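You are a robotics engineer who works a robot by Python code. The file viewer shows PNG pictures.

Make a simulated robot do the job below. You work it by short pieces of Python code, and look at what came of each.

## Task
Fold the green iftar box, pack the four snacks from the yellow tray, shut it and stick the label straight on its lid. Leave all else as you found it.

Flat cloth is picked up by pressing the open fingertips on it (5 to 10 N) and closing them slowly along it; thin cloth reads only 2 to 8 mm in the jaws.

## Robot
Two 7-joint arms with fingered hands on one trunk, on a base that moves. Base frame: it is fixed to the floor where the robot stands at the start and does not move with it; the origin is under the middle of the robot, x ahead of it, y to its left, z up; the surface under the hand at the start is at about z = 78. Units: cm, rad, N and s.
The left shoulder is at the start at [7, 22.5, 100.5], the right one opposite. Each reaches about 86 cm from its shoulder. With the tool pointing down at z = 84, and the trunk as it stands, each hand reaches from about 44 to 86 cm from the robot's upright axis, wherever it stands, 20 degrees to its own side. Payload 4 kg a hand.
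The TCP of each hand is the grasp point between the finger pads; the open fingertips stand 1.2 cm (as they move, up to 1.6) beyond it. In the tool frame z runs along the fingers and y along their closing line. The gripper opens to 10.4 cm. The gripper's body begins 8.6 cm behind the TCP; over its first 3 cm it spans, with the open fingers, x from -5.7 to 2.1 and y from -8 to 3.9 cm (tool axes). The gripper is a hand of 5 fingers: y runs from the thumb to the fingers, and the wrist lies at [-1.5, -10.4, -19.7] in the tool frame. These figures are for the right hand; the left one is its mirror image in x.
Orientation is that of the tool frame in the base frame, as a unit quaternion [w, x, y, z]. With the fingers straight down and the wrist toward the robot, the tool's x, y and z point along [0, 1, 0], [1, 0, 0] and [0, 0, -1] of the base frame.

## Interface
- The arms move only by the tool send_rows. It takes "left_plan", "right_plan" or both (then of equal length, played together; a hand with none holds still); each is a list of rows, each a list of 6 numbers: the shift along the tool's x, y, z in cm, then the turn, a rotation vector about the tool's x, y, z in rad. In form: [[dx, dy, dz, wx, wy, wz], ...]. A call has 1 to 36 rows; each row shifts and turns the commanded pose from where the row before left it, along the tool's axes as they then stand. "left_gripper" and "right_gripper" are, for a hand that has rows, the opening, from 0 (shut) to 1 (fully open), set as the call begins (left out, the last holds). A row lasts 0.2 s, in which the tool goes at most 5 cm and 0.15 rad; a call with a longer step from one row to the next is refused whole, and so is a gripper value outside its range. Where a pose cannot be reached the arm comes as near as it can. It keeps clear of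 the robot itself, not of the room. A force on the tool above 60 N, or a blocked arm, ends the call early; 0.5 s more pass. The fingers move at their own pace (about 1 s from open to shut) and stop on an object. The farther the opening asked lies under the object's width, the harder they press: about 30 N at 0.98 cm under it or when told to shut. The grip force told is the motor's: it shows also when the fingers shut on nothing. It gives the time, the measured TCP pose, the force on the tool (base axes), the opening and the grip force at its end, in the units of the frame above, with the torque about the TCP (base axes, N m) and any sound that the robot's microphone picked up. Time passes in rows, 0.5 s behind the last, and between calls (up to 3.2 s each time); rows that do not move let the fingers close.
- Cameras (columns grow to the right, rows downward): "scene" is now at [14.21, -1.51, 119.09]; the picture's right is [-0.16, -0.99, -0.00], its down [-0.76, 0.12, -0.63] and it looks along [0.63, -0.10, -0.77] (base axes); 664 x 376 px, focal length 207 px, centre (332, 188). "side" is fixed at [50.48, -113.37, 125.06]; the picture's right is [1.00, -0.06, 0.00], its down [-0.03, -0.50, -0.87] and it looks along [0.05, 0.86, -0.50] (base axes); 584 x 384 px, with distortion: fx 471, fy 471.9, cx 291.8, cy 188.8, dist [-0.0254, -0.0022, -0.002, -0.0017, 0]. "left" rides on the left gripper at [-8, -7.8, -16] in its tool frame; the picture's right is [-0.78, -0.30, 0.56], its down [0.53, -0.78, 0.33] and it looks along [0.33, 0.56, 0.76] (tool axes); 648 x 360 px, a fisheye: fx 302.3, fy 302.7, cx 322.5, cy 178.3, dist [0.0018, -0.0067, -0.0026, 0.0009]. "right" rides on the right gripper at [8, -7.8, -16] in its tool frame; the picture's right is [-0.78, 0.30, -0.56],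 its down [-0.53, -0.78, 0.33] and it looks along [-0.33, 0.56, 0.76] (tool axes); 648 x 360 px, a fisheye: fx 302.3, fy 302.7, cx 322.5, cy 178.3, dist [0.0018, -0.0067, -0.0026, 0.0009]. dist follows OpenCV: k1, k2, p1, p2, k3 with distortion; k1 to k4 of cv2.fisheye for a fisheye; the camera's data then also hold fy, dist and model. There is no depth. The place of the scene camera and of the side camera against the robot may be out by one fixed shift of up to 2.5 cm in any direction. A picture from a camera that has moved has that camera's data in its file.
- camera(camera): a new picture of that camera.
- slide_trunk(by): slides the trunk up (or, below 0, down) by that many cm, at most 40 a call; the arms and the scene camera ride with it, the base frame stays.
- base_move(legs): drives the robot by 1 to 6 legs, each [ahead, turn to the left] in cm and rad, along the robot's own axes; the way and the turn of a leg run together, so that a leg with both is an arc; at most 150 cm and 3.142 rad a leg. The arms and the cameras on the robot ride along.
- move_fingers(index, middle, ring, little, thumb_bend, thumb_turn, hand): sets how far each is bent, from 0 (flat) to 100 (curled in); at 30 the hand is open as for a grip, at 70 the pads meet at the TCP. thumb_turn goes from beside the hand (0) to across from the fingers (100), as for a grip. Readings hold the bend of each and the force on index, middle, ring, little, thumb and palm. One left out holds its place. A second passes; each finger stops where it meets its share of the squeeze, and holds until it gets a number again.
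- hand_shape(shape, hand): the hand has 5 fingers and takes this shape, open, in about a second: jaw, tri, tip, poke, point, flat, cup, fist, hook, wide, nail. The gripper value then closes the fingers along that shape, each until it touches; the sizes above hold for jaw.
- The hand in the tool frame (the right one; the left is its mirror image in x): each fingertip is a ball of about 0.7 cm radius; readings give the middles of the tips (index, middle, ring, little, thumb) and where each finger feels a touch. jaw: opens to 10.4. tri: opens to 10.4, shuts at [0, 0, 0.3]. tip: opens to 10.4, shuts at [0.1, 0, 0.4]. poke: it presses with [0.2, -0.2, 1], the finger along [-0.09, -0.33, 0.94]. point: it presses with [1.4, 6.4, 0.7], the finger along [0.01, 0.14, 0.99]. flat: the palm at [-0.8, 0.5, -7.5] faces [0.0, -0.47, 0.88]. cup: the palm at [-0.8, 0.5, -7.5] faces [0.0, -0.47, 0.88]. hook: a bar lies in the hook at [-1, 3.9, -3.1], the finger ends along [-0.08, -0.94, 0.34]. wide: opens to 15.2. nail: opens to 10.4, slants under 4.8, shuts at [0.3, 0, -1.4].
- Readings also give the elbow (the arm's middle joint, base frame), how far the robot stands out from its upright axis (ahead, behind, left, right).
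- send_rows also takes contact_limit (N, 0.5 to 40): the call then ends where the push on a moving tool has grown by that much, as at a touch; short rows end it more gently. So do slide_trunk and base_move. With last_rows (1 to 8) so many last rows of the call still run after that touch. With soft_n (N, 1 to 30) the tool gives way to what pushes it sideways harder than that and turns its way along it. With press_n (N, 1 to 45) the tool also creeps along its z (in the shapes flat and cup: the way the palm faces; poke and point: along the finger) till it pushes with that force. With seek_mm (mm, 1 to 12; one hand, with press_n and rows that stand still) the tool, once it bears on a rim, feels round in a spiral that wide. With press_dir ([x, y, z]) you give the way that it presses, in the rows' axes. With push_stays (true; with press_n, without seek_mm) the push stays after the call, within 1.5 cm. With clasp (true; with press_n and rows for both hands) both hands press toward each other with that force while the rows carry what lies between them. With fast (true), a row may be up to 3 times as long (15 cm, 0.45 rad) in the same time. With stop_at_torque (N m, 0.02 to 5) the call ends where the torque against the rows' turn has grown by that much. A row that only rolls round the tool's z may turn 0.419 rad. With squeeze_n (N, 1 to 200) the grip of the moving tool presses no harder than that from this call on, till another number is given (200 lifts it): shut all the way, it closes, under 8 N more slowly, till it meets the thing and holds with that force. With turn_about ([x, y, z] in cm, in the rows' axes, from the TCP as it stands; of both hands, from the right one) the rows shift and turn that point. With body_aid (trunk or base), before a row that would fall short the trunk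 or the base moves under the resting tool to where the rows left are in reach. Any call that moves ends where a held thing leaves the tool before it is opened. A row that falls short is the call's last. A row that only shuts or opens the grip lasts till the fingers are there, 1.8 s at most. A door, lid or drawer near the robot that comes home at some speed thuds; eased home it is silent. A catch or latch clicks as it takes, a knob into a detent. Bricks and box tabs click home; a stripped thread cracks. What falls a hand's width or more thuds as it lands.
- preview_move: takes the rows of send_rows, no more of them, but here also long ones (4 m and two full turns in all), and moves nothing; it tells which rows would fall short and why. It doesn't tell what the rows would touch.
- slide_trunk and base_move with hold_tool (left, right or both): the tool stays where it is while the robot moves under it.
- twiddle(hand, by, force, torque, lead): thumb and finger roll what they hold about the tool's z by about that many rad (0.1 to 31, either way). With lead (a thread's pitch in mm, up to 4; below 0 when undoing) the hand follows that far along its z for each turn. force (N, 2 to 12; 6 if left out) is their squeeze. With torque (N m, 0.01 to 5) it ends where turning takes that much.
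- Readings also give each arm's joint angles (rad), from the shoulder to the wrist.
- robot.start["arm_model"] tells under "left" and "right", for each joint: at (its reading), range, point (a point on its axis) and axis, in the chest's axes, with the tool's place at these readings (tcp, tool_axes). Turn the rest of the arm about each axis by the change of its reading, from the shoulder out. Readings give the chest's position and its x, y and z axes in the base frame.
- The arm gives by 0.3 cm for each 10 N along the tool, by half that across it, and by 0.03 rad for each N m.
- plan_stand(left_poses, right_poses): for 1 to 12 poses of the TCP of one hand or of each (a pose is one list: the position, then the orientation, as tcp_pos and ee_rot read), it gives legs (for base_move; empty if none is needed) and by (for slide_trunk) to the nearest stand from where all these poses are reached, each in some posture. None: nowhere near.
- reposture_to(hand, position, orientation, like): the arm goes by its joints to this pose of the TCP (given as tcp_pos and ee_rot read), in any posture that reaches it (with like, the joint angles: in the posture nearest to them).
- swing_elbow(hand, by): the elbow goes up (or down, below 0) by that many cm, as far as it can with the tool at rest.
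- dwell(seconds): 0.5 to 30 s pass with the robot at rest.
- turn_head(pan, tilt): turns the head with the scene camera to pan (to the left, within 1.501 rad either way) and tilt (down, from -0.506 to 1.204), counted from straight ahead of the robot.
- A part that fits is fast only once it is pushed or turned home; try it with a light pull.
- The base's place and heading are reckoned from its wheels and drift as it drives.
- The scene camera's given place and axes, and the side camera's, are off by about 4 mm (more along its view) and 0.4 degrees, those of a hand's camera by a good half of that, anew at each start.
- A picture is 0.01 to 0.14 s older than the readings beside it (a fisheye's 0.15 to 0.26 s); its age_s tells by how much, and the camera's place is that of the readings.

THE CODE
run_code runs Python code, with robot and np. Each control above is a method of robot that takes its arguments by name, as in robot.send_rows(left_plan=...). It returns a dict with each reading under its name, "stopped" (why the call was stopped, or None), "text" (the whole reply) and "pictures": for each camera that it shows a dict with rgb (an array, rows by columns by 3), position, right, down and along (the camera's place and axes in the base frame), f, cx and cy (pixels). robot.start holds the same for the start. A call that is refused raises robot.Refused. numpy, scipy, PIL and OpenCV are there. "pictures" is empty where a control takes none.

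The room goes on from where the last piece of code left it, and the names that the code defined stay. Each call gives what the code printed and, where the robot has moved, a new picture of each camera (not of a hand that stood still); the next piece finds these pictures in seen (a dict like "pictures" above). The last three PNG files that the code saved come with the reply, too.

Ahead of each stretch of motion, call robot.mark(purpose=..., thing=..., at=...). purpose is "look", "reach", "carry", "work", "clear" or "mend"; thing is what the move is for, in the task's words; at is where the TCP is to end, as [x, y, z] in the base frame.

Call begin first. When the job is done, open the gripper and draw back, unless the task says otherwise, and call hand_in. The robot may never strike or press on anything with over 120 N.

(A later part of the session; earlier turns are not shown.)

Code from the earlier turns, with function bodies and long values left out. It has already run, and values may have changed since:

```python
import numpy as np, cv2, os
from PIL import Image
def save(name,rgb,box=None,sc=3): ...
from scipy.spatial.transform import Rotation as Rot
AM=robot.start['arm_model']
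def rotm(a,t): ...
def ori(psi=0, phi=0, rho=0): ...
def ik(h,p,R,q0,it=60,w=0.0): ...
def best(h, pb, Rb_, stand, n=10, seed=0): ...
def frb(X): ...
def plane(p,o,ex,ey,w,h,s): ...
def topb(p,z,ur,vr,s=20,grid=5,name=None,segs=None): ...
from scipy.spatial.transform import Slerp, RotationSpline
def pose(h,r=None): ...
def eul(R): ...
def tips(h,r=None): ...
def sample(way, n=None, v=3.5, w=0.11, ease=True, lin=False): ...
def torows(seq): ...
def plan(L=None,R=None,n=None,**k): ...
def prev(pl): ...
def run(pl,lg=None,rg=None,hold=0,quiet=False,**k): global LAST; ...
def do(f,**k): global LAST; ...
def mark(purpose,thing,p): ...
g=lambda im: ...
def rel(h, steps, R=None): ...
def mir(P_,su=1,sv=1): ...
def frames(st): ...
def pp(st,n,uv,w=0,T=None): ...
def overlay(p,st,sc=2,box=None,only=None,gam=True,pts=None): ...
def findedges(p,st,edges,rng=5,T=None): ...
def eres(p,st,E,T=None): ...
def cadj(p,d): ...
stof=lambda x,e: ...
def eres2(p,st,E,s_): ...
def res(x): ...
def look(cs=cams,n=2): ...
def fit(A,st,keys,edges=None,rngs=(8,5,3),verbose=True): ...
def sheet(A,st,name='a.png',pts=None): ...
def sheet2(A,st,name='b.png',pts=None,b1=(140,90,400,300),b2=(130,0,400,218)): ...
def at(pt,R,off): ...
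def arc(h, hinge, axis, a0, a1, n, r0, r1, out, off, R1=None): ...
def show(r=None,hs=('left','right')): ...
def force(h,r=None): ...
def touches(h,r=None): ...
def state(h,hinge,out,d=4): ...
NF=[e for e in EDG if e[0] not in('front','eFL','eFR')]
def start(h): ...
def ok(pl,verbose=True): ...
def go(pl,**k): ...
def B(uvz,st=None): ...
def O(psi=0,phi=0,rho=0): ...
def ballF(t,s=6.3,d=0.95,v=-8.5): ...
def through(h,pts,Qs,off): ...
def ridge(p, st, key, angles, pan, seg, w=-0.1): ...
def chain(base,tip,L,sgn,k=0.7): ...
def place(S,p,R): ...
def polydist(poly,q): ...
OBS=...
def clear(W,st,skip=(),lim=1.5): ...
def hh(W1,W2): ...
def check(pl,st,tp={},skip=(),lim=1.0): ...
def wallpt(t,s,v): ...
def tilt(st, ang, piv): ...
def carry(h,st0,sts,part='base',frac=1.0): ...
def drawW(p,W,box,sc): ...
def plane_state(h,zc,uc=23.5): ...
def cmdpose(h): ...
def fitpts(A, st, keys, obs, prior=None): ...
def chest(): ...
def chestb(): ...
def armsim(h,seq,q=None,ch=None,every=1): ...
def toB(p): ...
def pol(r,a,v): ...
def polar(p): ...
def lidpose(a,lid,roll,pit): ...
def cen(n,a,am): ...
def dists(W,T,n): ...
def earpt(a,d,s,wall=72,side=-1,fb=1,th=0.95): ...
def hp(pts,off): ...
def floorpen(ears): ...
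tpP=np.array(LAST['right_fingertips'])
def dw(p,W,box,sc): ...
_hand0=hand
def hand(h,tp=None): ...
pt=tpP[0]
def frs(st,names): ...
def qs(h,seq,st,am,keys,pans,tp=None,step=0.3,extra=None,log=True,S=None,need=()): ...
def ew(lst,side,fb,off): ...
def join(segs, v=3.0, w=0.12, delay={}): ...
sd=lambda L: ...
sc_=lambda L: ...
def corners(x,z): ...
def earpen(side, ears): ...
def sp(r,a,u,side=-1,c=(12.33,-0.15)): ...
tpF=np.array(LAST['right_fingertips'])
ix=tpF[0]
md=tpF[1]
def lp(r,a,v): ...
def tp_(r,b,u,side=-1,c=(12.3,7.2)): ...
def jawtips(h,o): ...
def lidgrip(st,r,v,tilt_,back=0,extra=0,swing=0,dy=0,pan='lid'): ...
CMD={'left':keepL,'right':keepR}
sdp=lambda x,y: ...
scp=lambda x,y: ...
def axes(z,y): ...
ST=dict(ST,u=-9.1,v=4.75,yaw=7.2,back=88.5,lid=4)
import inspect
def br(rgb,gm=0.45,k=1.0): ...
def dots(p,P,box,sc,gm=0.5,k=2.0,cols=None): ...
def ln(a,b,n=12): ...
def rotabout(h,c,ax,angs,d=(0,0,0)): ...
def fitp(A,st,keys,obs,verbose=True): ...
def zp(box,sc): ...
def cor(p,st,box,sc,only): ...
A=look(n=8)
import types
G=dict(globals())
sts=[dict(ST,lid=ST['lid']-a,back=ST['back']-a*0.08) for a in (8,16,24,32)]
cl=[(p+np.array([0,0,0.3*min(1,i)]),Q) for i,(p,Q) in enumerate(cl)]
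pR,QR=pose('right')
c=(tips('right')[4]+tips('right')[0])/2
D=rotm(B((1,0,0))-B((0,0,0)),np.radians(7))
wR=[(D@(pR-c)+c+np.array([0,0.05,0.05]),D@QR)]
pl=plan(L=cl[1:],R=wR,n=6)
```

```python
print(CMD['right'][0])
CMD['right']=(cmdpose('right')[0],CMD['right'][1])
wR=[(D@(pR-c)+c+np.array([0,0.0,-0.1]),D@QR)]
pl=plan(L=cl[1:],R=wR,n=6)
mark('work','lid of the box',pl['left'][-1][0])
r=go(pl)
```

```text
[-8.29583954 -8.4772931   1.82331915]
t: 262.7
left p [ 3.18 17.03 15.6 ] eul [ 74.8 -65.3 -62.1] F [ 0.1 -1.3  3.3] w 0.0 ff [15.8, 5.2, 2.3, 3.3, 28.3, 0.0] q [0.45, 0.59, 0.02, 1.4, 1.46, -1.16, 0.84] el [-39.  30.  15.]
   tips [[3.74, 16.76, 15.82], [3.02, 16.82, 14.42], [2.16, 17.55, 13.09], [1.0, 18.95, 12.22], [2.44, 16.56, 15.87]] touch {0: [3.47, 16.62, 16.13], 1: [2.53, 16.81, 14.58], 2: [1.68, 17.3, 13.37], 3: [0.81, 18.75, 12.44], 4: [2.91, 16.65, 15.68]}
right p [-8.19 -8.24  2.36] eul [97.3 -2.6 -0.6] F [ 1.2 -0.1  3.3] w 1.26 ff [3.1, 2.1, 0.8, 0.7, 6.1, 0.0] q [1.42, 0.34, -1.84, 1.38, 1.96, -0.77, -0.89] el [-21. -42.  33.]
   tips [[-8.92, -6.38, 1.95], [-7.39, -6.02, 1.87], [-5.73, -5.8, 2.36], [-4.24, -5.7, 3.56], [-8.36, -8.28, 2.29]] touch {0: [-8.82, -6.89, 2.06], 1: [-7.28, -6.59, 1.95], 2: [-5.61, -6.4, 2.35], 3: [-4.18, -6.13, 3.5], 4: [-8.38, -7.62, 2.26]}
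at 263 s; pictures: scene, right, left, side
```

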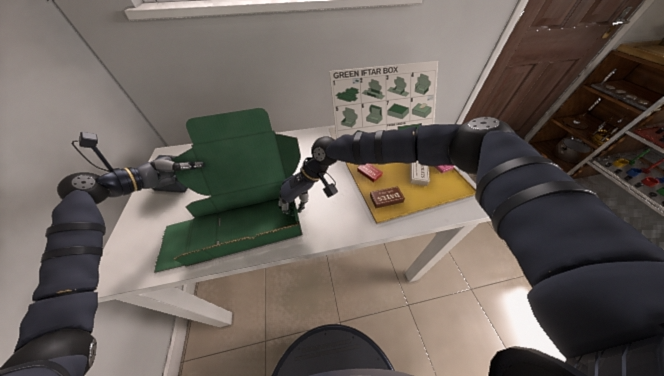

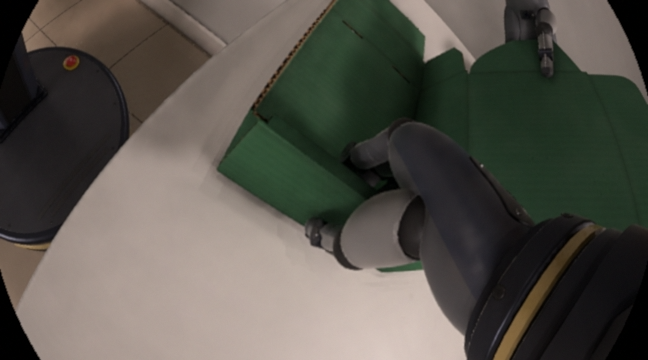

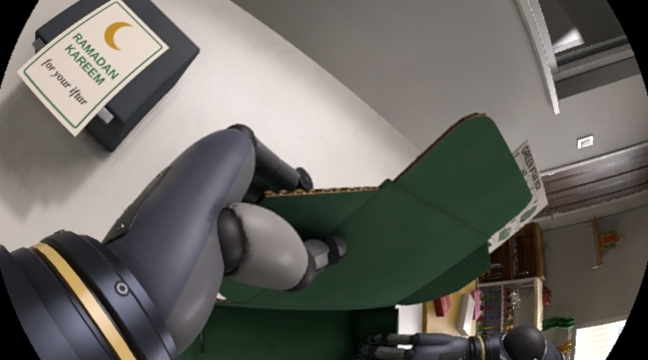

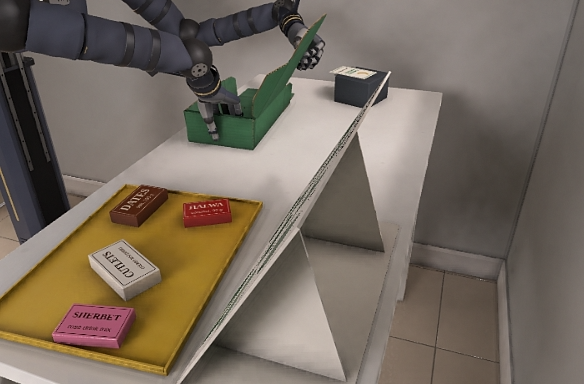

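```python
A=look(n=4); LABELPIC2=A['left']
ST1=dict(ST,lid=-28,back=86.5)
s7=fit(A,ST1,['u','v','yaw','back','lid'],edges=NF,rngs=(4,3,2))
sheet(A,ST1); sheet2(A,ST1,b1=(140,90,330,280),b2=(170,0,340,170))
ST0=dict(ST)
ST.update(u=-15.0,v=-1.7,yaw=24,lid=-15,back=86.5)
ptL=pt*[-1,1,1]; tpPL=tpP*[-1,1,1]; tpFL=tpF*[-1,1,1]
lB=[(-12,6.0,3.6,87,2.2,(-80,17,0)),(0,5.6,3.3,87,0.95,(-82,17,0)),(30,5.3,3.3,87,0.95,(-84,17,0)),(60,5.3,3.3,87,0.95,(-86,17,0)),(90,5.3,3.3,87,0.95,(-86,17,0)),(120,5.3,3.3,87,0.95,(-82,17,0)),(150,5.3,3.0,87,0.95,(-76,17,0))]
wB_=ew(lB,1,1,ptL)
print([toB(p).round(1).tolist() for p,Q in wB_])
seq=sample(wB_,v=3.0)
o,am=qs('left',seq,dict(ST,eBL=0),{},['eBL'],['eBL'],tp=tpPL)
```

```text
{'u': -9.02, 'v': 4.47, 'yaw': 7.47, 'back': 83.65, 'lid': -24.47} {'left': (4, 0.66), 'right': (16, 0.75), 'side': (31, 0.74), 'scene': (44, 0.52)}
[[11.7, 23.7, 1.3], [9.4, 23.9, 1.1], [6.9, 23.3, 1.2], [4.8, 21.6, 1.4], [3.7, 19.1, 1.4], [3.6, 16.4, 1.4], [4.5, 14.1, 1.0]]
1 {'eBL': 0} [] {}
2 {'eBL': 19} [('eBL', 'index', (11.2, 17.5))] {}
3 {'eBL': 49} [('eBL', 'index', (11.2, 17.4))] {}
4 {'eBL': 80} [('eBL', 'index', (11.2, 17.2))] {}
5 {'eBL': 108} [('eBL', 'index', (11.2, 17.4))] {}
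6 {'eBL': 132} [('eBL', 'index', (11.2, 17.4))] {'flL': (0.6, 'palm')}
7 {'eBL': 149} [('eBL', 'index', (10.9, 17.4))] {'back': (0.7, 'ring'), 'flL': (-0.4, 'palm')}
at 263 s; pictures: a.png, b.png
```

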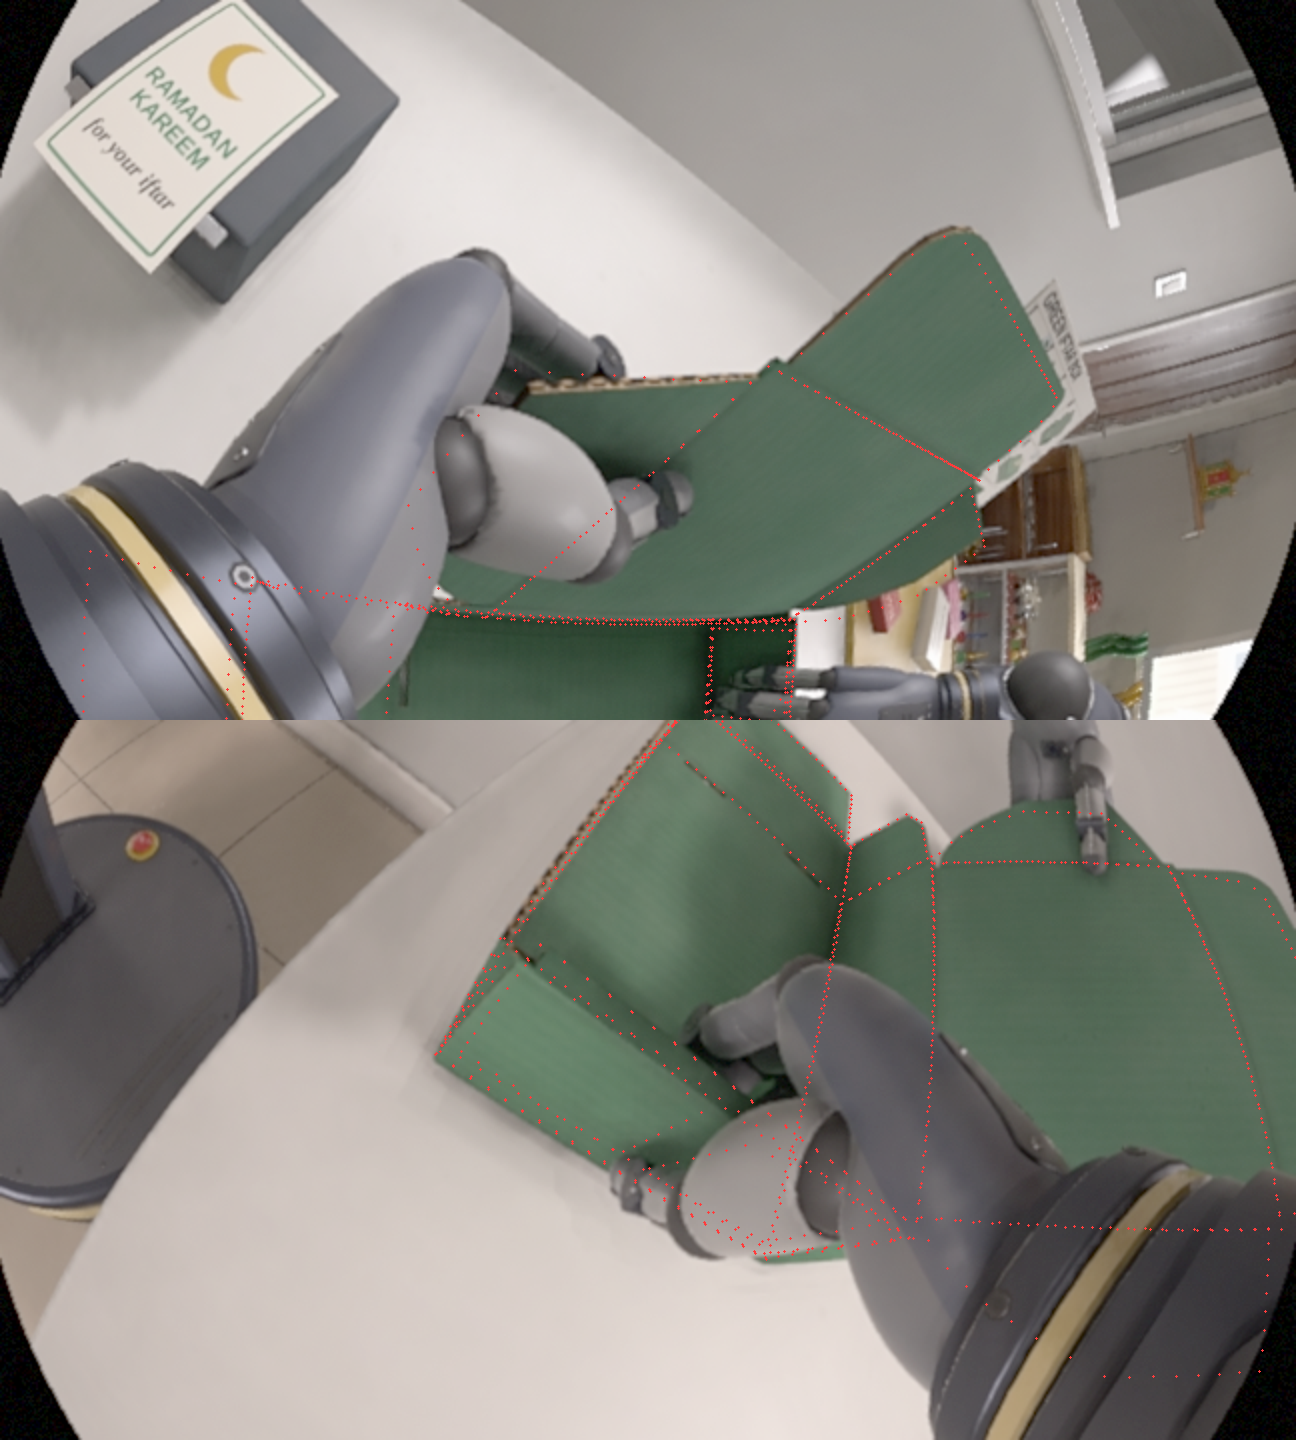

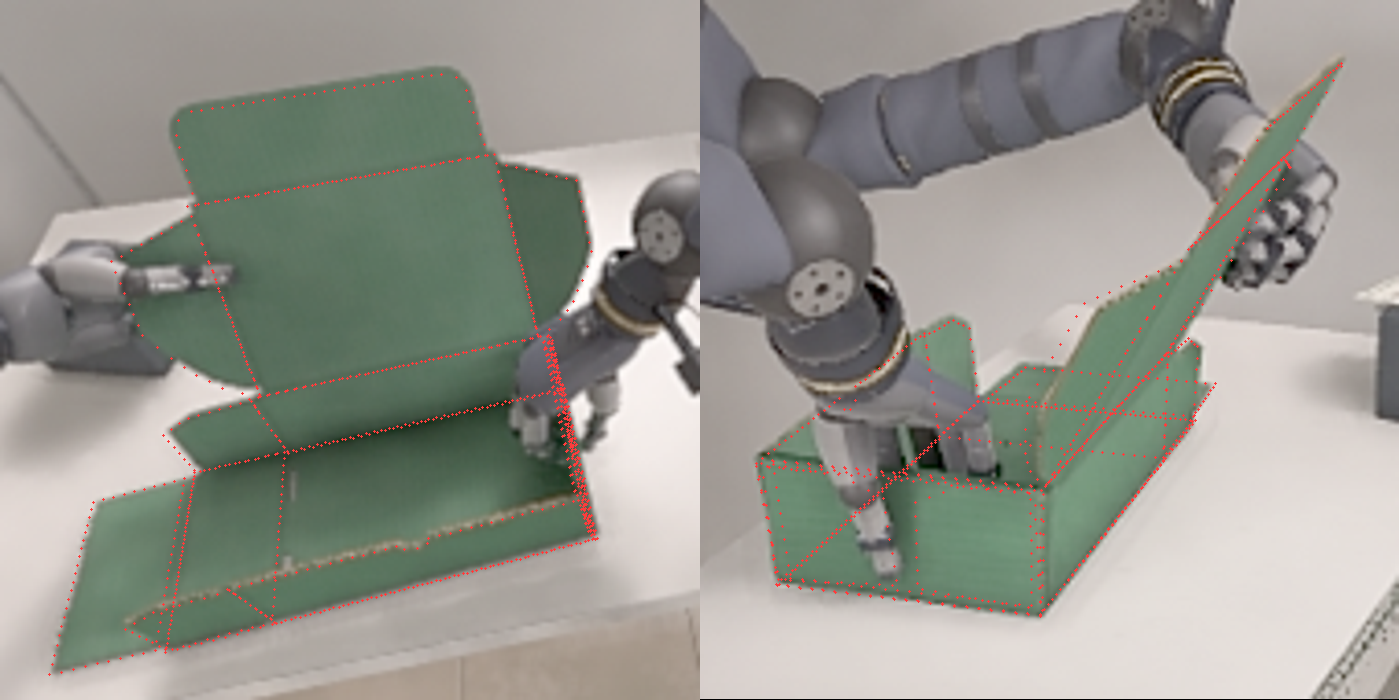

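```python
ST0.update(u=-9.2,v=4.7,yaw=7.0)
lB=[(-12,6.0,3.6,87,2.2,(-80,17,0)),(0,5.6,3.3,87,0.95,(-80,17,0)),(30,5.3,3.3,87,0.95,(-80,17,0)),(60,5.3,3.3,87,0.95,(-80,17,0)),(90,5.3,3.3,87,0.95,(-77,17,0)),(120,5.3,3.3,87,0.95,(-72,17,0)),(150,5.3,3.1,87,0.95,(-65,17,0))]
wB_=ew(lB,1,1,ptL)
back_=ew([(120,5.3,3.3,87,1.1,(-70,17,0)),(75,5.6,3.6,87,1.6,(-78,17,0))],1,1,ptL)
mid_=hp([(-2,20.5,4.2,-86,17,0),(-7.0,22.2,4.2,-90,17,0),(-10.5,20.8,3.8,-92,17,0)],ptL)
lF=[(0,5.9,3.3,86,1.5,(-92,17,0)),(30,5.3,3.3,86,0.95,(-92,17,0)),(60,5.3,3.3,86,0.95,(-92,17,0)),(90,5.3,3.3,86,0.95,(-94,17,0)),(120,5.3,3.3,86,0.95,(-98,17,0)),(150,5.3,3.1,86,0.95,(-104,17,0))]
wF_=ew(lF,1,-1,ptL)
seq=sample(wB_+back_+mid_+wF_,v=3.0); print(len(seq))
o,am=qs('left',seq,dict(ST,eBL=0,eFL=0),{},['eBL','eFL'],['eBL','eFL'],tp=tpPL)
q=armsim('left',seq,every=4)
```

```text
24
1 {'eBL': 0, 'eFL': 0} [] {}
2 {'eBL': 11, 'eFL': 0} [('eBL', 'index', (13.4, 19.3))] {}
3 {'eBL': 32, 'eFL': 0} [('eBL', 'index', (11.2, 17.4))] {}
4 {'eBL': 57, 'eFL': 0} [('eBL', 'index', (11.2, 17.4))] {}
5 {'eBL': 82, 'eFL': 0} [('eBL', 'index', (11.2, 17.3))] {}
6 {'eBL': 109, 'eFL': 0} [('eBL', 'index', (11.2, 17.4))] {}
7 {'eBL': 138, 'eFL': 0} [('eBL', 'index', (11.1, 17.4))] {}
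8 {'eBL': 138, 'eFL': 0} [('eBL', 'index', (11.1, 17.4))] {}
9 {'eBL': 104, 'eFL': 0} [('eBL', 'index', (11.3, 17.2))] {}
10 {'eBL': 75, 'eFL': 0} [] {}
11 {'eBL': 74, 'eFL': 0} [] {}
12 {'eBL': 74, 'eFL': 0} [] {}
13 {'eBL': 74, 'eFL': 0} [] {}
14 {'eBL': 74, 'eFL': 0} [] {}
15 {'eBL': 74, 'eFL': 0} [] {}
16 {'eBL': 74, 'eFL': 0} [] {}
17 {'eBL': 73, 'eFL': 15} [('eFL', 'index', (-11.2, 17.5))] {}
18 {'eBL': 73, 'eFL': 44} [('eFL', 'index', (-11.3, 17.3))] {}
19 {'eBL': 73, 'eFL': 69} [('eFL', 'index', (-11.3, 17.4))] {}
20 {'eBL': 73, 'eFL': 92} [('eFL', 'index', (-11.3, 17.4))] {}
21 {'eBL': 74, 'eFL': 114} [('eBL', 'ring', (13.9, 19.4)), ('eFL', 'index', (-11.3, 17.4))] {}
22 {'eBL': 89, 'eFL': 133} [('eBL', 'ring', (13.8, 19.6)), ('eFL', 'index', (-11.2, 17.2))] {}
23 {'eBL': 99, 'eFL': 150} [('eBL', 'little', (14.0, 18.7)), ('eFL', 'index', (-11.1, 17.4))] {}
0 [-0.07, 0.73, 0.22, 1.66, 1.58, -1.27, -1.15] err 0.0 sw 46.2 el [-52.  34.  14.] wr [-22.  39.  17.]
4 [-0.3, 0.67, 0.3, 1.93, 1.52, -1.21, -1.06] err 0.0 sw 39.7 el [-58.  33.  14.] wr [-27.  34.  17.]
8 [-0.3, 0.53, 0.15, 2.13, 1.12, -1.04, -0.67] err 0.0 sw 34.5 el [-59.  29.  11.] wr [-29.  25.  17.]
12 [-0.52, 0.71, 0.46, 2.0, 1.68, -1.25, -1.2] err 0.0 sw 38.0 el [-63.  34.  16.] wr [-32.  37.  18.]
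16 [-0.7, 0.62, 0.47, 2.17, 1.65, -1.27, -1.29] err 0.0 sw 33.5 el [-68.  32.  17.] wr [-37.  32.  17.]
20 [-0.32, 0.73, 0.18, 2.01, 1.59, -1.25, -1.15] err 0.0 sw 37.6 el [-58.  34.  15.] wr [-28.  30.  17.]
23 [-0.12, 0.71, -0.04, 1.98, 1.55, -1.31, -1.15] err 0.0 sw 38.6 el [-54.  33.  13.] wr [-24.  26.  17.]
at 263 s; pictures: none, as the robot has not moved
```

```python
def lerpst(a,b,t,piv=(0,-12.33,0)):
    s=dict(a); 
    for k in b: s[k]=a.get(k,0)*(1-t)+b[k]*t
    pa=B(piv,a); pb=B(piv,b); p=pa*(1-t)+pb*t; o=p-rotm([0,0,1],np.radians(s['yaw']))@np.array(piv,float); s['u'],s['v']=o[0],o[1]; return s
def ease(n): u=np.linspace(0,1,n+1); return 0.3*u+0.7*(1-np.cos(np.pi*u))/2
pL,QL=start('left')
pre=(B((11.5,28.5,7.0)),O(-80,17,0))
sl=Slerp([0,1],Rot.from_matrix([QL,pre[1]]))
wL=[(pL-QL[:,2]*5+np.array([-1,0,0.5]),QL),(pL+np.array([-4,10.5,1.5]),sl(0.15).as_matrix()),(np.array([-9,30.5,14]),sl(0.55).as_matrix()),pre]
sL=sample([(pL,QL)]+wL,v=3.5,w=0.135); sL=[sL[0]]*4+sL; n=len(sL)-1; print(n)
Sa=dict(ST0,lid=-15,back=86.5); k0=8; m=min(11,n-k0)
sts=[Sa]*k0+[lerpst(Sa,ST,t) for t in ease(m)[1:]]; sts+=[ST]*(n-len(sts))
pl={'left':sL,'right':carry('right',Sa,sts)['right']}
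prev(pl)
check(pl,sts,tp={'left':jawtips('left',1)},skip=('outR','inR','topR','eFR','eBR'),lim=1.5)
q=armsim('left',pl['left'],every=4); q=armsim('right',pl['right'],every=8)
```

```text
23
23 rows; every row is in reach
left fingertips at the last pose, as now bent (base frame): [[46.3, 20.8, 84.6], [47.9, 21.0, 84.6], [49.5, 21.6, 85.1], [50.7, 22.4, 86.3], [46.6, 22.0, 84.3]]
right fingertips at the last pose, as now bent (base frame): [[33.5, -17.5, 80.3], [35.1, -17.4, 80.2], [36.8, -17.4, 80.6], [38.2, -17.5, 81.8], [33.8, -19.5, 80.6]]
1 {'l': {'flL': (-0.7, 'thumb')}, 'r': {'base': (1.1, 'middle'), 'table': (1.3, 'middle')}} 
2 {'l': {'flL': (-0.7, 'thumb')}, 'r': {'base': (1.1, 'middle'), 'table': (1.3, 'middle')}} 
3 {'l': {'flL': (-0.7, 'thumb')}, 'r': {'base': (1.1, 'middle'), 'table': (1.3, 'middle')}} 
4 {'l': {'flL': (-0.7, 'thumb')}, 'r': {'base': (1.1, 'middle'), 'table': (1.3, 'middle')}} 
5 {'l': {'flL': (0.6, 'thumb')}, 'r': {'base': (1.1, 'middle'), 'table': (1.3, 'middle')}} 
6 {'r': {'base': (1.1, 'middle'), 'table': (1.3, 'middle')}} 
7 {'r': {'base': (1.1, 'middle'), 'table': (1.3, 'middle')}} 
8 {'r': {'base': (1.1, 'middle'), 'table': (1.3, 'middle')}} 
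9 {'r': {'base': (1.1, 'middle'), 'table': (1.3, 'middle')}} 
10 {'r': {'base': (1.1, 'middle'), 'table': (1.3, 'middle')}} 
11 {'r': {'base': (1.1, 'middle'), 'table': (1.3, 'middle')}} 
12 {'r': {'base': (1.1, 'middle'), 'table': (1.3, 'middle')}} 
13 {'r': {'base': (1.1, 'middle'), 'table': (1.3, 'middle')}} 
14 {'r': {'base': (1.1, 'middle'), 'table': (1.3, 'middle')}} 
15 {'r': {'base': (1.1, 'middle'), 'table': (1.3, 'middle')}} 
16 {'r': {'base': (1.1, 'middle'), 'table': (1.3, 'middle')}} 
17 {'r': {'base': (1.1, 'middle'), 'table': (1.3, 'middle')}} 
18 {'r': {'base': (1.1, 'middle'), 'table': (1.3, 'middle')}} 
19 {'r': {'base': (1.1, 'middle'), 'table': (1.3, 'middle')}} 
20 {'r': {'base': (1.1, 'middle'), 'table': (1.3, 'middle')}} 
21 {'r': {'base': (1.1, 'middle'), 'table': (1.3, 'middle')}} 
22 {'r': {'base': (1.1, 'middle'), 'table': (1.3, 'middle')}} 
23 {'r': {'base': (1.1, 'middle'), 'table': (1.3, 'middle')}} 
0 [0.49, 0.59, -0.01, 1.35, 1.47, -1.21, 0.84] err 0.0 sw 52.5 el [-38.  30.  15.] wr [-8. 35. 23.]
4 [0.49, 0.59, -0.01, 1.35, 1.47, -1.21, 0.84] err 0.0 sw 52.5 el [-38.  30.  15.] wr [-8. 35. 23.]
8 [0.51, 0.72, 0.08, 1.22, 1.6, -1.36, 0.57] err 0.0 sw 54.8 el [-39.  34.  18.] wr [-10.  44.  25.]
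12 [0.45, 0.8, 0.15, 1.22, 1.67, -1.48, 0.04] err 0.0 sw 54.8 el [-41.  36.  19.] wr [-13.  48.  26.]
16 [0.24, 0.83, 0.28, 1.4, 1.7, -1.52, -0.44] err 0.0 sw 51.6 el [-45.  37.  18.] wr [-17.  47.  26.]
20 [0.03, 0.8, 0.39, 1.59, 1.66, -1.5, -0.87] err 0.0 sw 47.6 el [-50.  36.  16.] wr [-21.  45.  24.]
23 [-0.08, 0.75, 0.43, 1.7, 1.61, -1.47, -1.11] err 0.0 sw 45.3 el [-53.  35.  15.] wr [-24.  43.  23.]
0 [1.41, 0.34, -1.84, 1.38, 1.97, -0.78, -0.91] err 0.0 sw 52.0 el [-21. -42.  33.] wr [ -6. -18.  22.]
8 [1.41, 0.34, -1.84, 1.38, 1.97, -0.78, -0.91] err 0.0 sw 52.0 el [-21. -42.  33.] wr [ -6. -18.  22.]
16 [1.38, 0.43, -1.79, 1.4, 2.04, -0.94, -1.21] err 0.0 sw 51.5 el [-22. -45.  32.] wr [ -5. -21.  22.]
23 [1.38, 0.45, -1.78, 1.4, 2.05, -0.99, -1.28] err 0.0 sw 51.5 el [-23. -46.  32.] wr [ -5. -22.  22.]
at 263 s; pictures: scene, side
```

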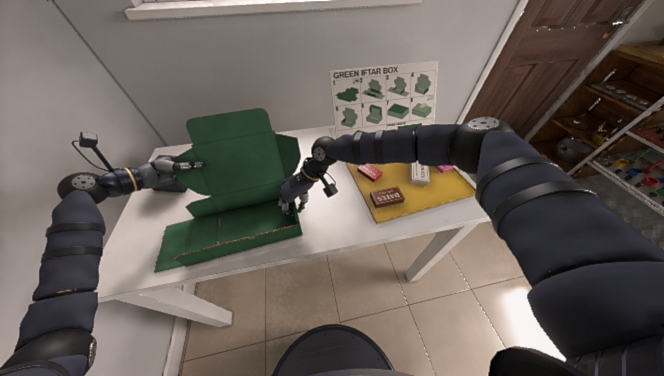

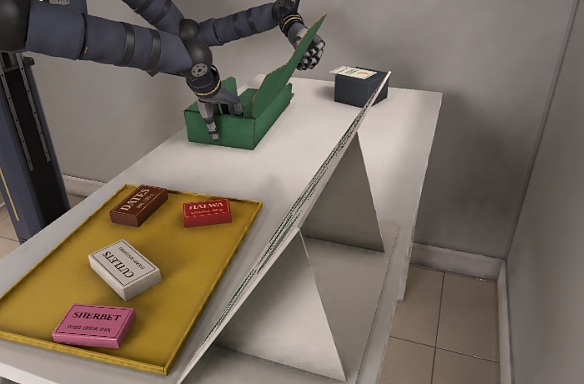

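```python
mark('reach','left ears of the box',pl['left'][-1][0])
r=go(pl,lg=1.0,squeeze_n=12)
A=look(n=3)
s7=fit(A,ST,['u','v','yaw','back','lid'],edges=NF,rngs=(5,3,2))
sheet(A,s7); sheet2(A,s7,b1=(140,90,370,300),b2=(130,0,340,200))
```

```text
t: 270.7
left p [-16.23  28.36   6.37] eul [-53.8  18.1   1.5] F [-0.4  0.6 -0.1] w 9.81 ff [0.1, 0.0, 0.0, 0.1, 0.0, 0.0] q [-0.13, 0.71, 0.46, 1.75, 1.58, -1.42, -1.11] el [-54.  34.  14.]
   tips [[-13.56, 23.6, 7.71], [-12.01, 24.34, 7.84], [-10.63, 25.42, 8.31], [-10.15, 27.13, 9.86], [-19.51, 33.03, 4.31]] touch {}
right p [-10.32 -13.91   2.35] eul [114.2  -2.6  -0.6] F [-0.9 -0.1  0.9] w 1.34 ff [5.9, 1.8, 0.1, 0.0, 7.8, 0.1] q [1.38, 0.45, -1.78, 1.42, 2.04, -0.98, -1.26] el [-22. -46.  33.]
   tips [[-11.59, -12.13, 1.94], [-10.07, -11.79, 2.01], [-8.57, -11.32, 2.36], [-7.36, -10.43, 3.53], [-10.46, -13.88, 2.29]] touch {0: [-11.55, -12.65, 1.9], 1: [-10.06, -12.22, 2.03], 4: [-10.53, -13.3, 2.22]}
{'u': -15.41, 'v': -1.47, 'yaw': 22.28, 'back': 87.4, 'lid': -13.65} {'left': (0, None), 'right': (4, 1.18), 'side': (15, 0.34), 'scene': (8, 1.01)}
at 271 s; pictures: scene, right, left, side, a.png, b.png
```

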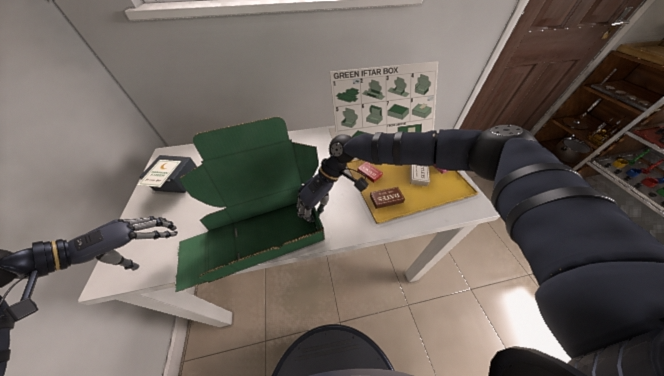

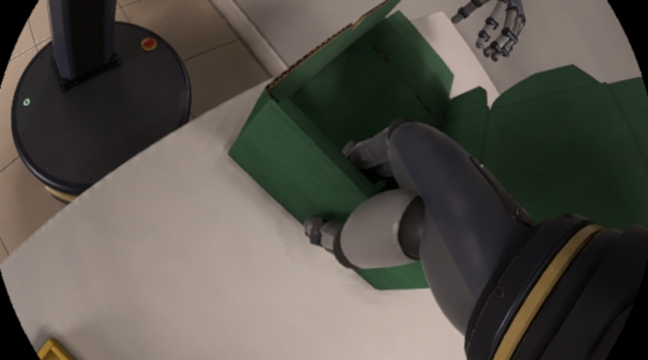

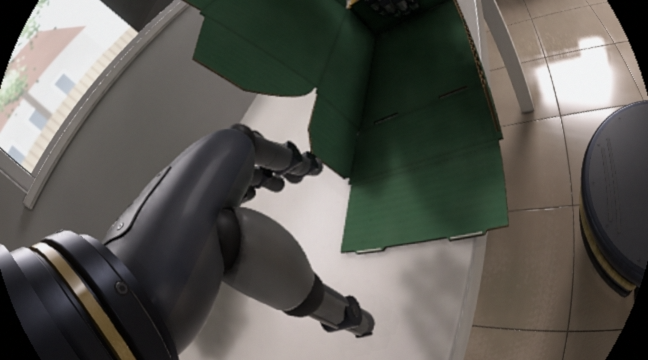

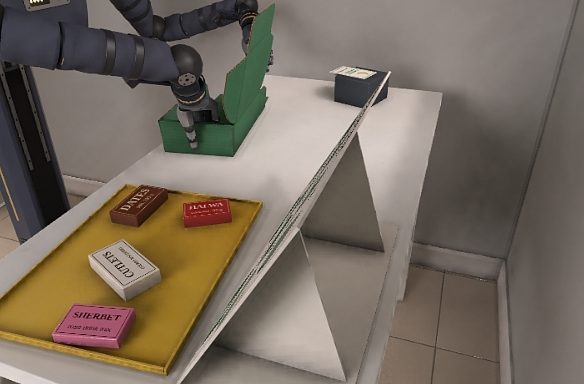

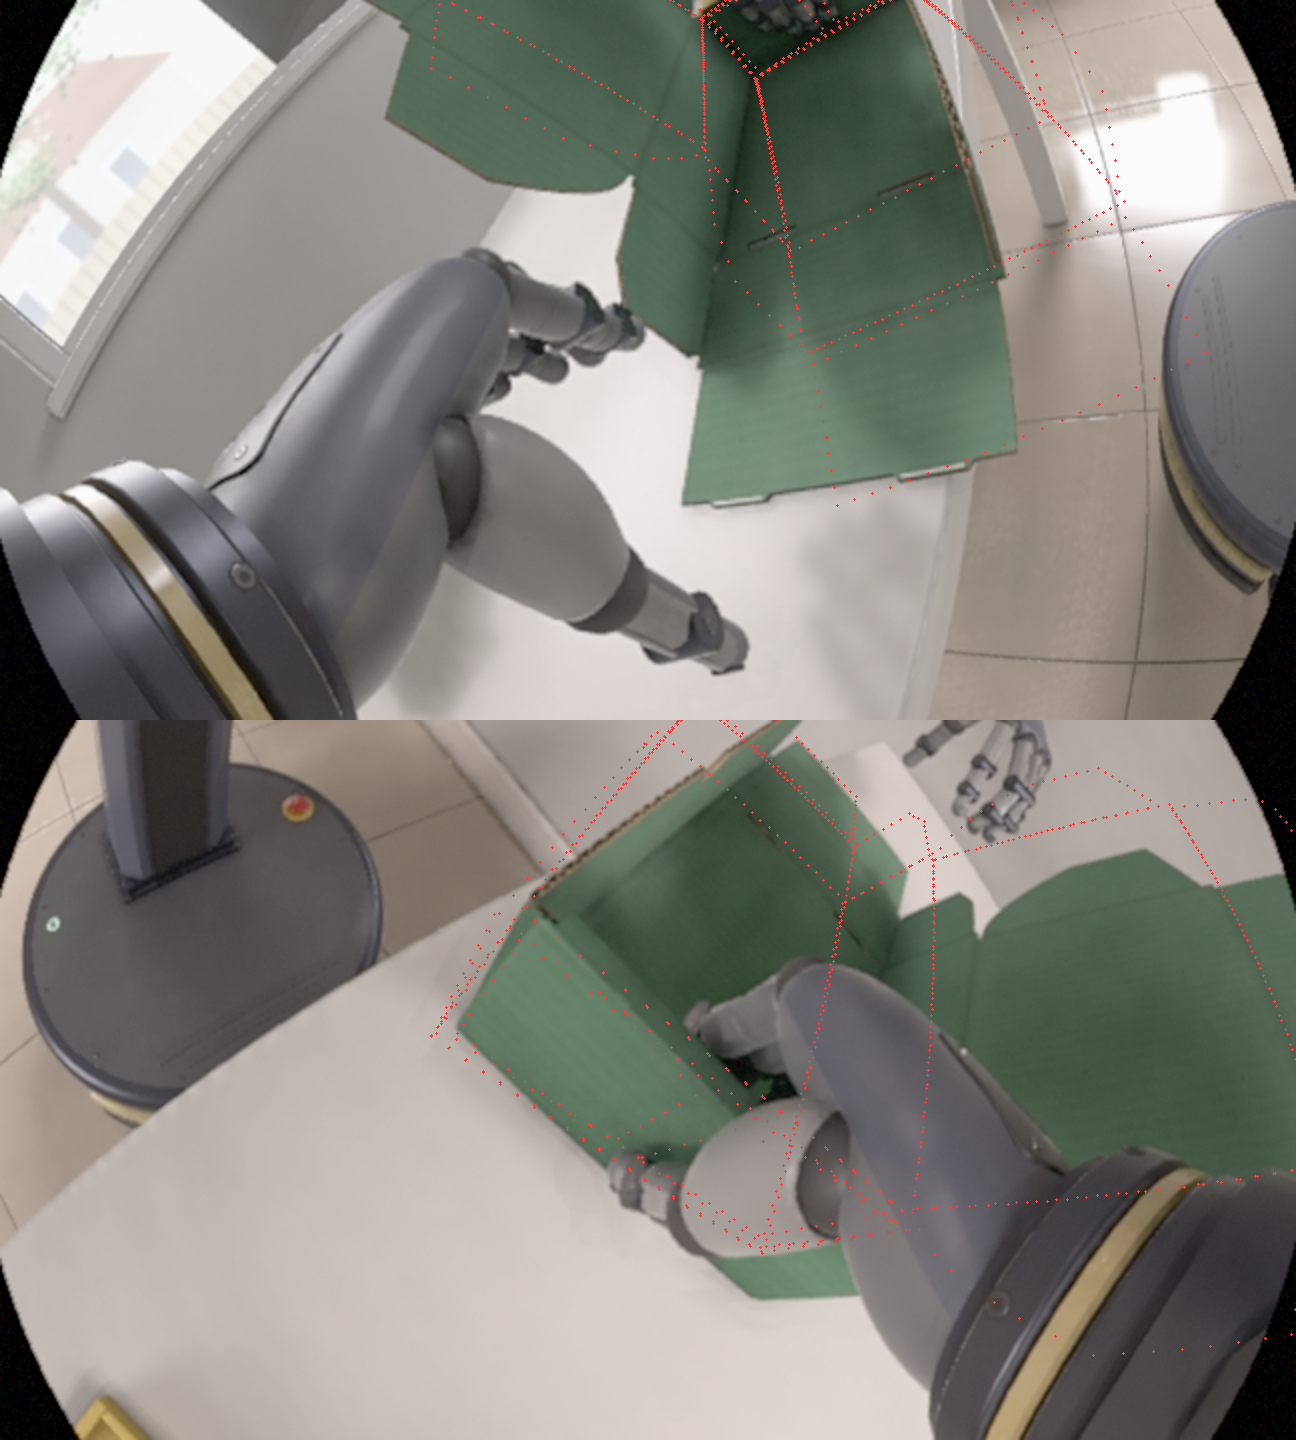

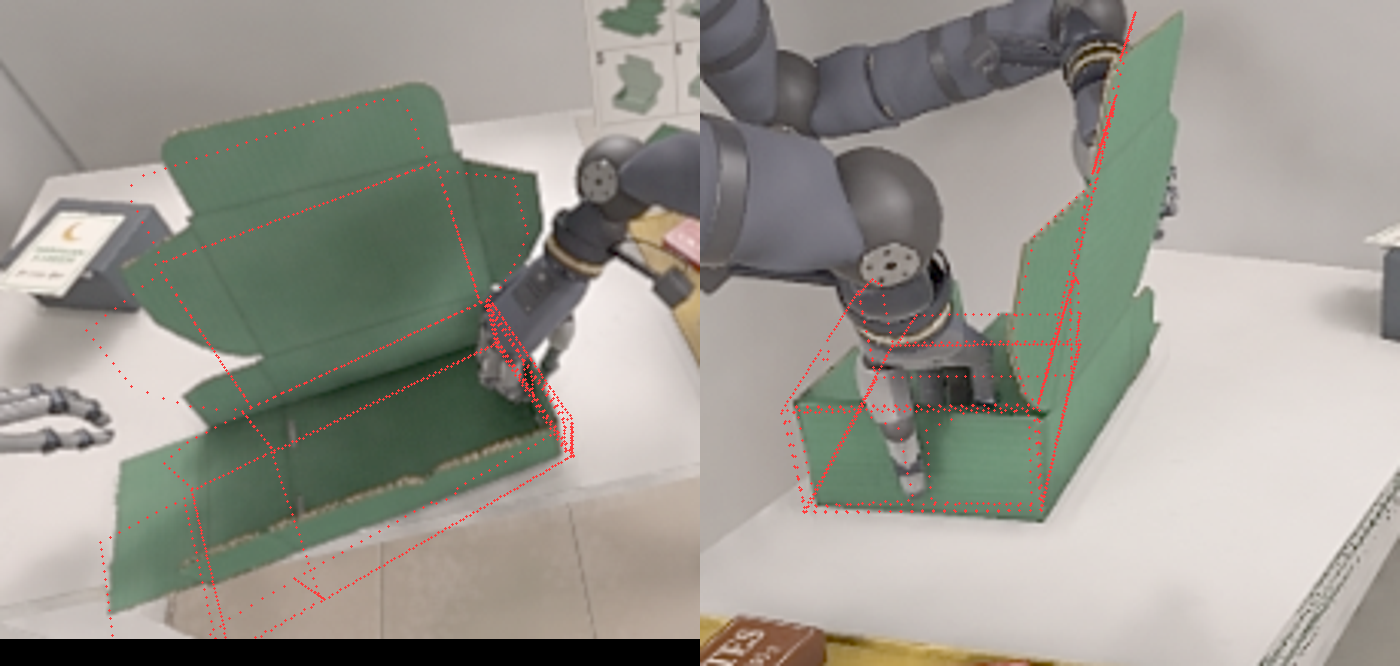

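```python
a=zp((0,0),2); b=zp((140,90),700/230); c=zp((130,0),700/210)
obs=[('left','inL',(7.28,27.45),a(683,503)),('left','inL',(-7.28,27.45),a(1016,450)),('left','base',(4.17,11.7),a(773,237)),('left','base',(-4.17,11.7),a(906,183)),('left','flL',(27.7,17.54),a(387,118)),('left','flL',(15.42,11.27),a(632,176)),
('right','outR',(-7.96,-12.33,-.22),a(458,1026-720)),('right','outR',(7.96,-12.33,-.22),a(757,1297-720)),('right','flL',(27.7,17.54),a(1145,849-720)),('side','outR',(-7.96,-12.33,-.22),c(817-700,505)),('side','outR',(7.96,-12.33,-.22),c(1043-700,521)),('scene','inL',(-7.28,27.45),b(110,612)),('scene','inL',(7.28,27.45),b(122,462))]
s7=fitp(A,dict(ST,yaw=12,u=-12),['u','v','yaw','back','lid'],obs)
s7=fit(A,s7,['u','v','yaw','back','lid','front'],edges=NF,rngs=(3,2))
sheet(A,s7); sheet2(A,s7,b1=(140,90,370,300),b2=(130,0,340,200))
ST2=dict(ST); ST.update(s7)
```

```text
{'u': -12.76, 'v': -0.98, 'yaw': 11.94, 'back': 84.21, 'lid': -6.2} res [[-0.8, 1.5], [0.3, -0.1], [-0.3, 0.4], [0.3, 0.7], [-0.1, -1.0], [0.2, 0.1], [-0.1, 0.3], [-1.6, 0.6], [1.0, 0.5], [-0.1, 1.1], [0.3, 1.4], [-1.0, 1.9], [-0.7, 0.7]]
{'u': -12.39, 'v': -1.05, 'yaw': 12.89, 'back': 86.08, 'lid': -8.76, 'front': 86.0} {'left': (30, 0.43), 'right': (34, 0.49), 'side': (35, 0.42), 'scene': (38, 0.33)}
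at 271 s; pictures: a.png, b.png
```

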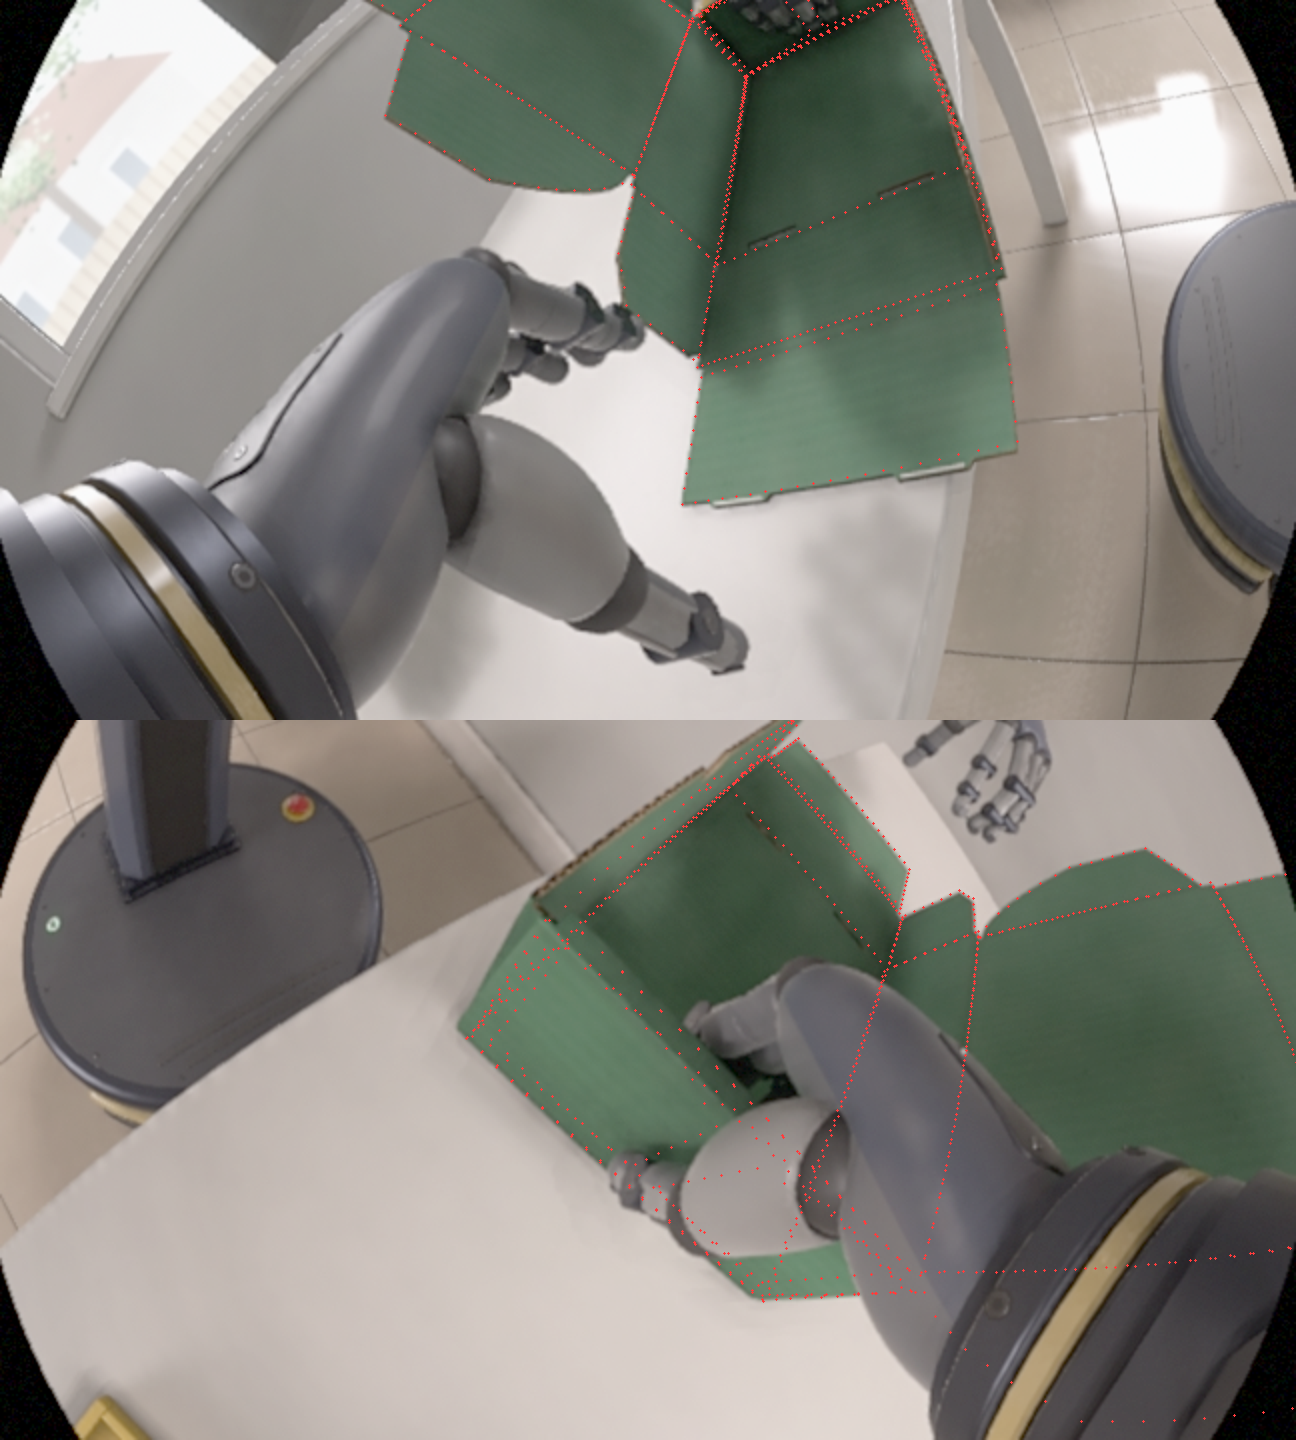

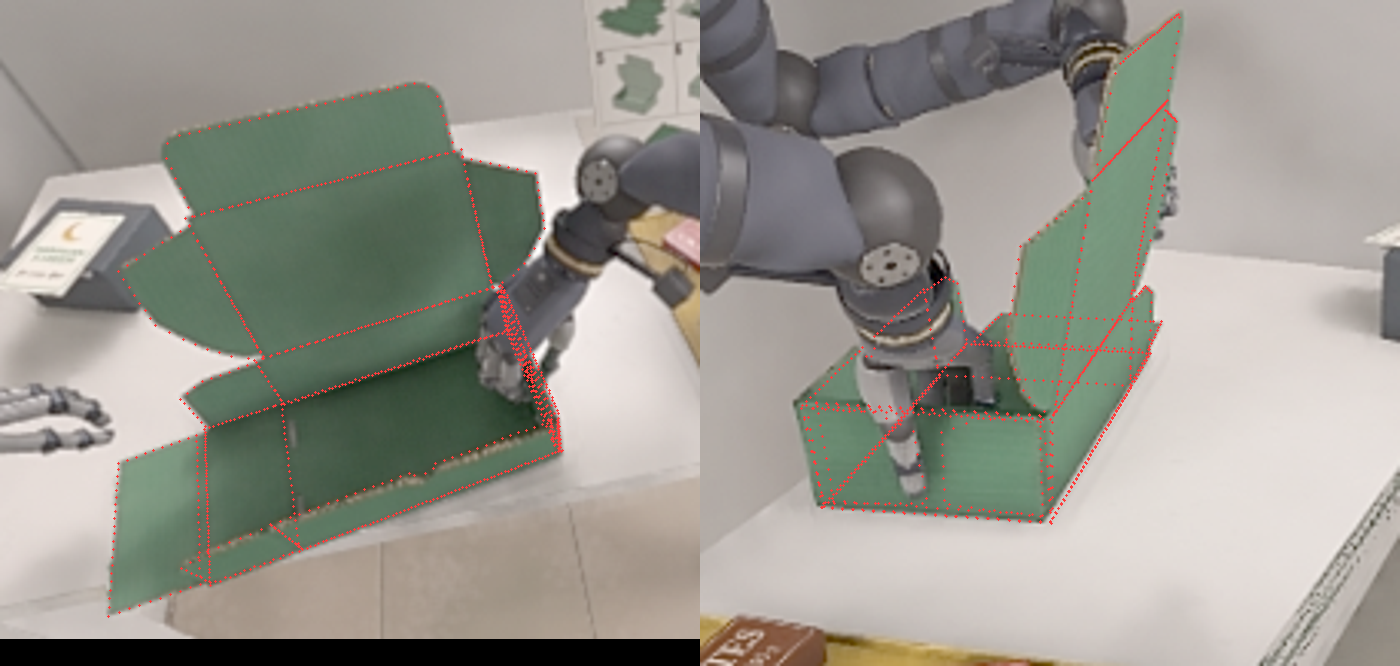

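```python
ST.update(u=-12.5,v=-1.0,yaw=12.6,back=86,lid=-8.5)
keep=CMD['left']
mark('reach','left ears of the box',pose('left')[0])
r=do('hand_shape',shape='point',hand='left'); show(hs=['left'])
def turned(st,ang,c):
    D=rotm([0,0,1],np.radians(ang)); o=D@(np.array([st['u'],st['v'],0])-c)+c; return dict(st,u=o[0],v=o[1],yaw=st['yaw']+ang)
cg=np.array([-10.6,-12.8,0.])
Sa=dict(ST); Sb=turned(ST,11.5,cg); print(Sb)
w=ew([(-22,7.0,5.5,86,2.2,(-70,17,0)),(-8,5.9,3.5,86,1.7,(-69,17,0))],1,1,ptL)
for t in (0.05,0.5,1):
    ST.update(turned(Sa,11.5*t,cg)); w+=ew([(5*min(1,2*t),5.5,3.3,86,0.95,(-69-11*t,17,0))],1,1,ptL)
ST.update(Sa)
pl=plan(L=w,v=3.0); prev(pl)
for p,Q in pl['left']: print(toB(p+Q@ptL).round(1),end=' ')
check(pl,ST,tp={'left':tpPL},lim=1.2)
```

```text
t: 272.3
left p [-16.22  28.38   6.38] eul [-53.8  18.1   1.5] F [-0.2  1.7  0.2] w 0.0 ff [0.1, 0.0, 0.1, 0.0, 0.1, 0.0] q [-0.13, 0.71, 0.46, 1.75, 1.58, -1.42, -1.11] el [-54.  34.  14.]
   tips [[-13.79, 22.46, 8.43], [-16.99, 30.74, 11.07], [-15.99, 32.01, 11.73], [-14.97, 32.87, 11.91], [-16.43, 25.33, 9.91]] touch {}
{'u': np.float64(-14.814398564902504), 'v': np.float64(-1.6156875608668848), 'yaw': 24.1, 'front': np.float64(86.0), 'back': 86, 'lid': -8.5, 'flR': 22, 'eBR': 90, 'eFR': 90, 'outR': 90, 'topR': 88, 'inR': 93}
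9 rows; every row is in reach
left fingertips at the last pose, as now bent (base frame): [[44.1, 10.2, 80.9], [44.7, 18.9, 83.6], [46.2, 19.7, 84.4], [47.4, 20.0, 84.5], [43.0, 13.8, 82.4]]
[ 4.1 23.9  9. ] [ 7.2 22.4  8.7] [10.1 20.8  8.1] [12.1 19.4  7.1] [12.9 18.2  5.8] [12.1 17.7  4. ] [ 9.2 17.6  3.1] [ 6.5 18.2  3.1] [ 4.3 18.7  3.1] [ 2.5 18.9  3.1] 6 {'l': {'eBL': (-0.6, 'index')}} 
7 {'l': {'eBL': (0.8, 'index')}}
at 272 s; pictures: scene, left, side
```

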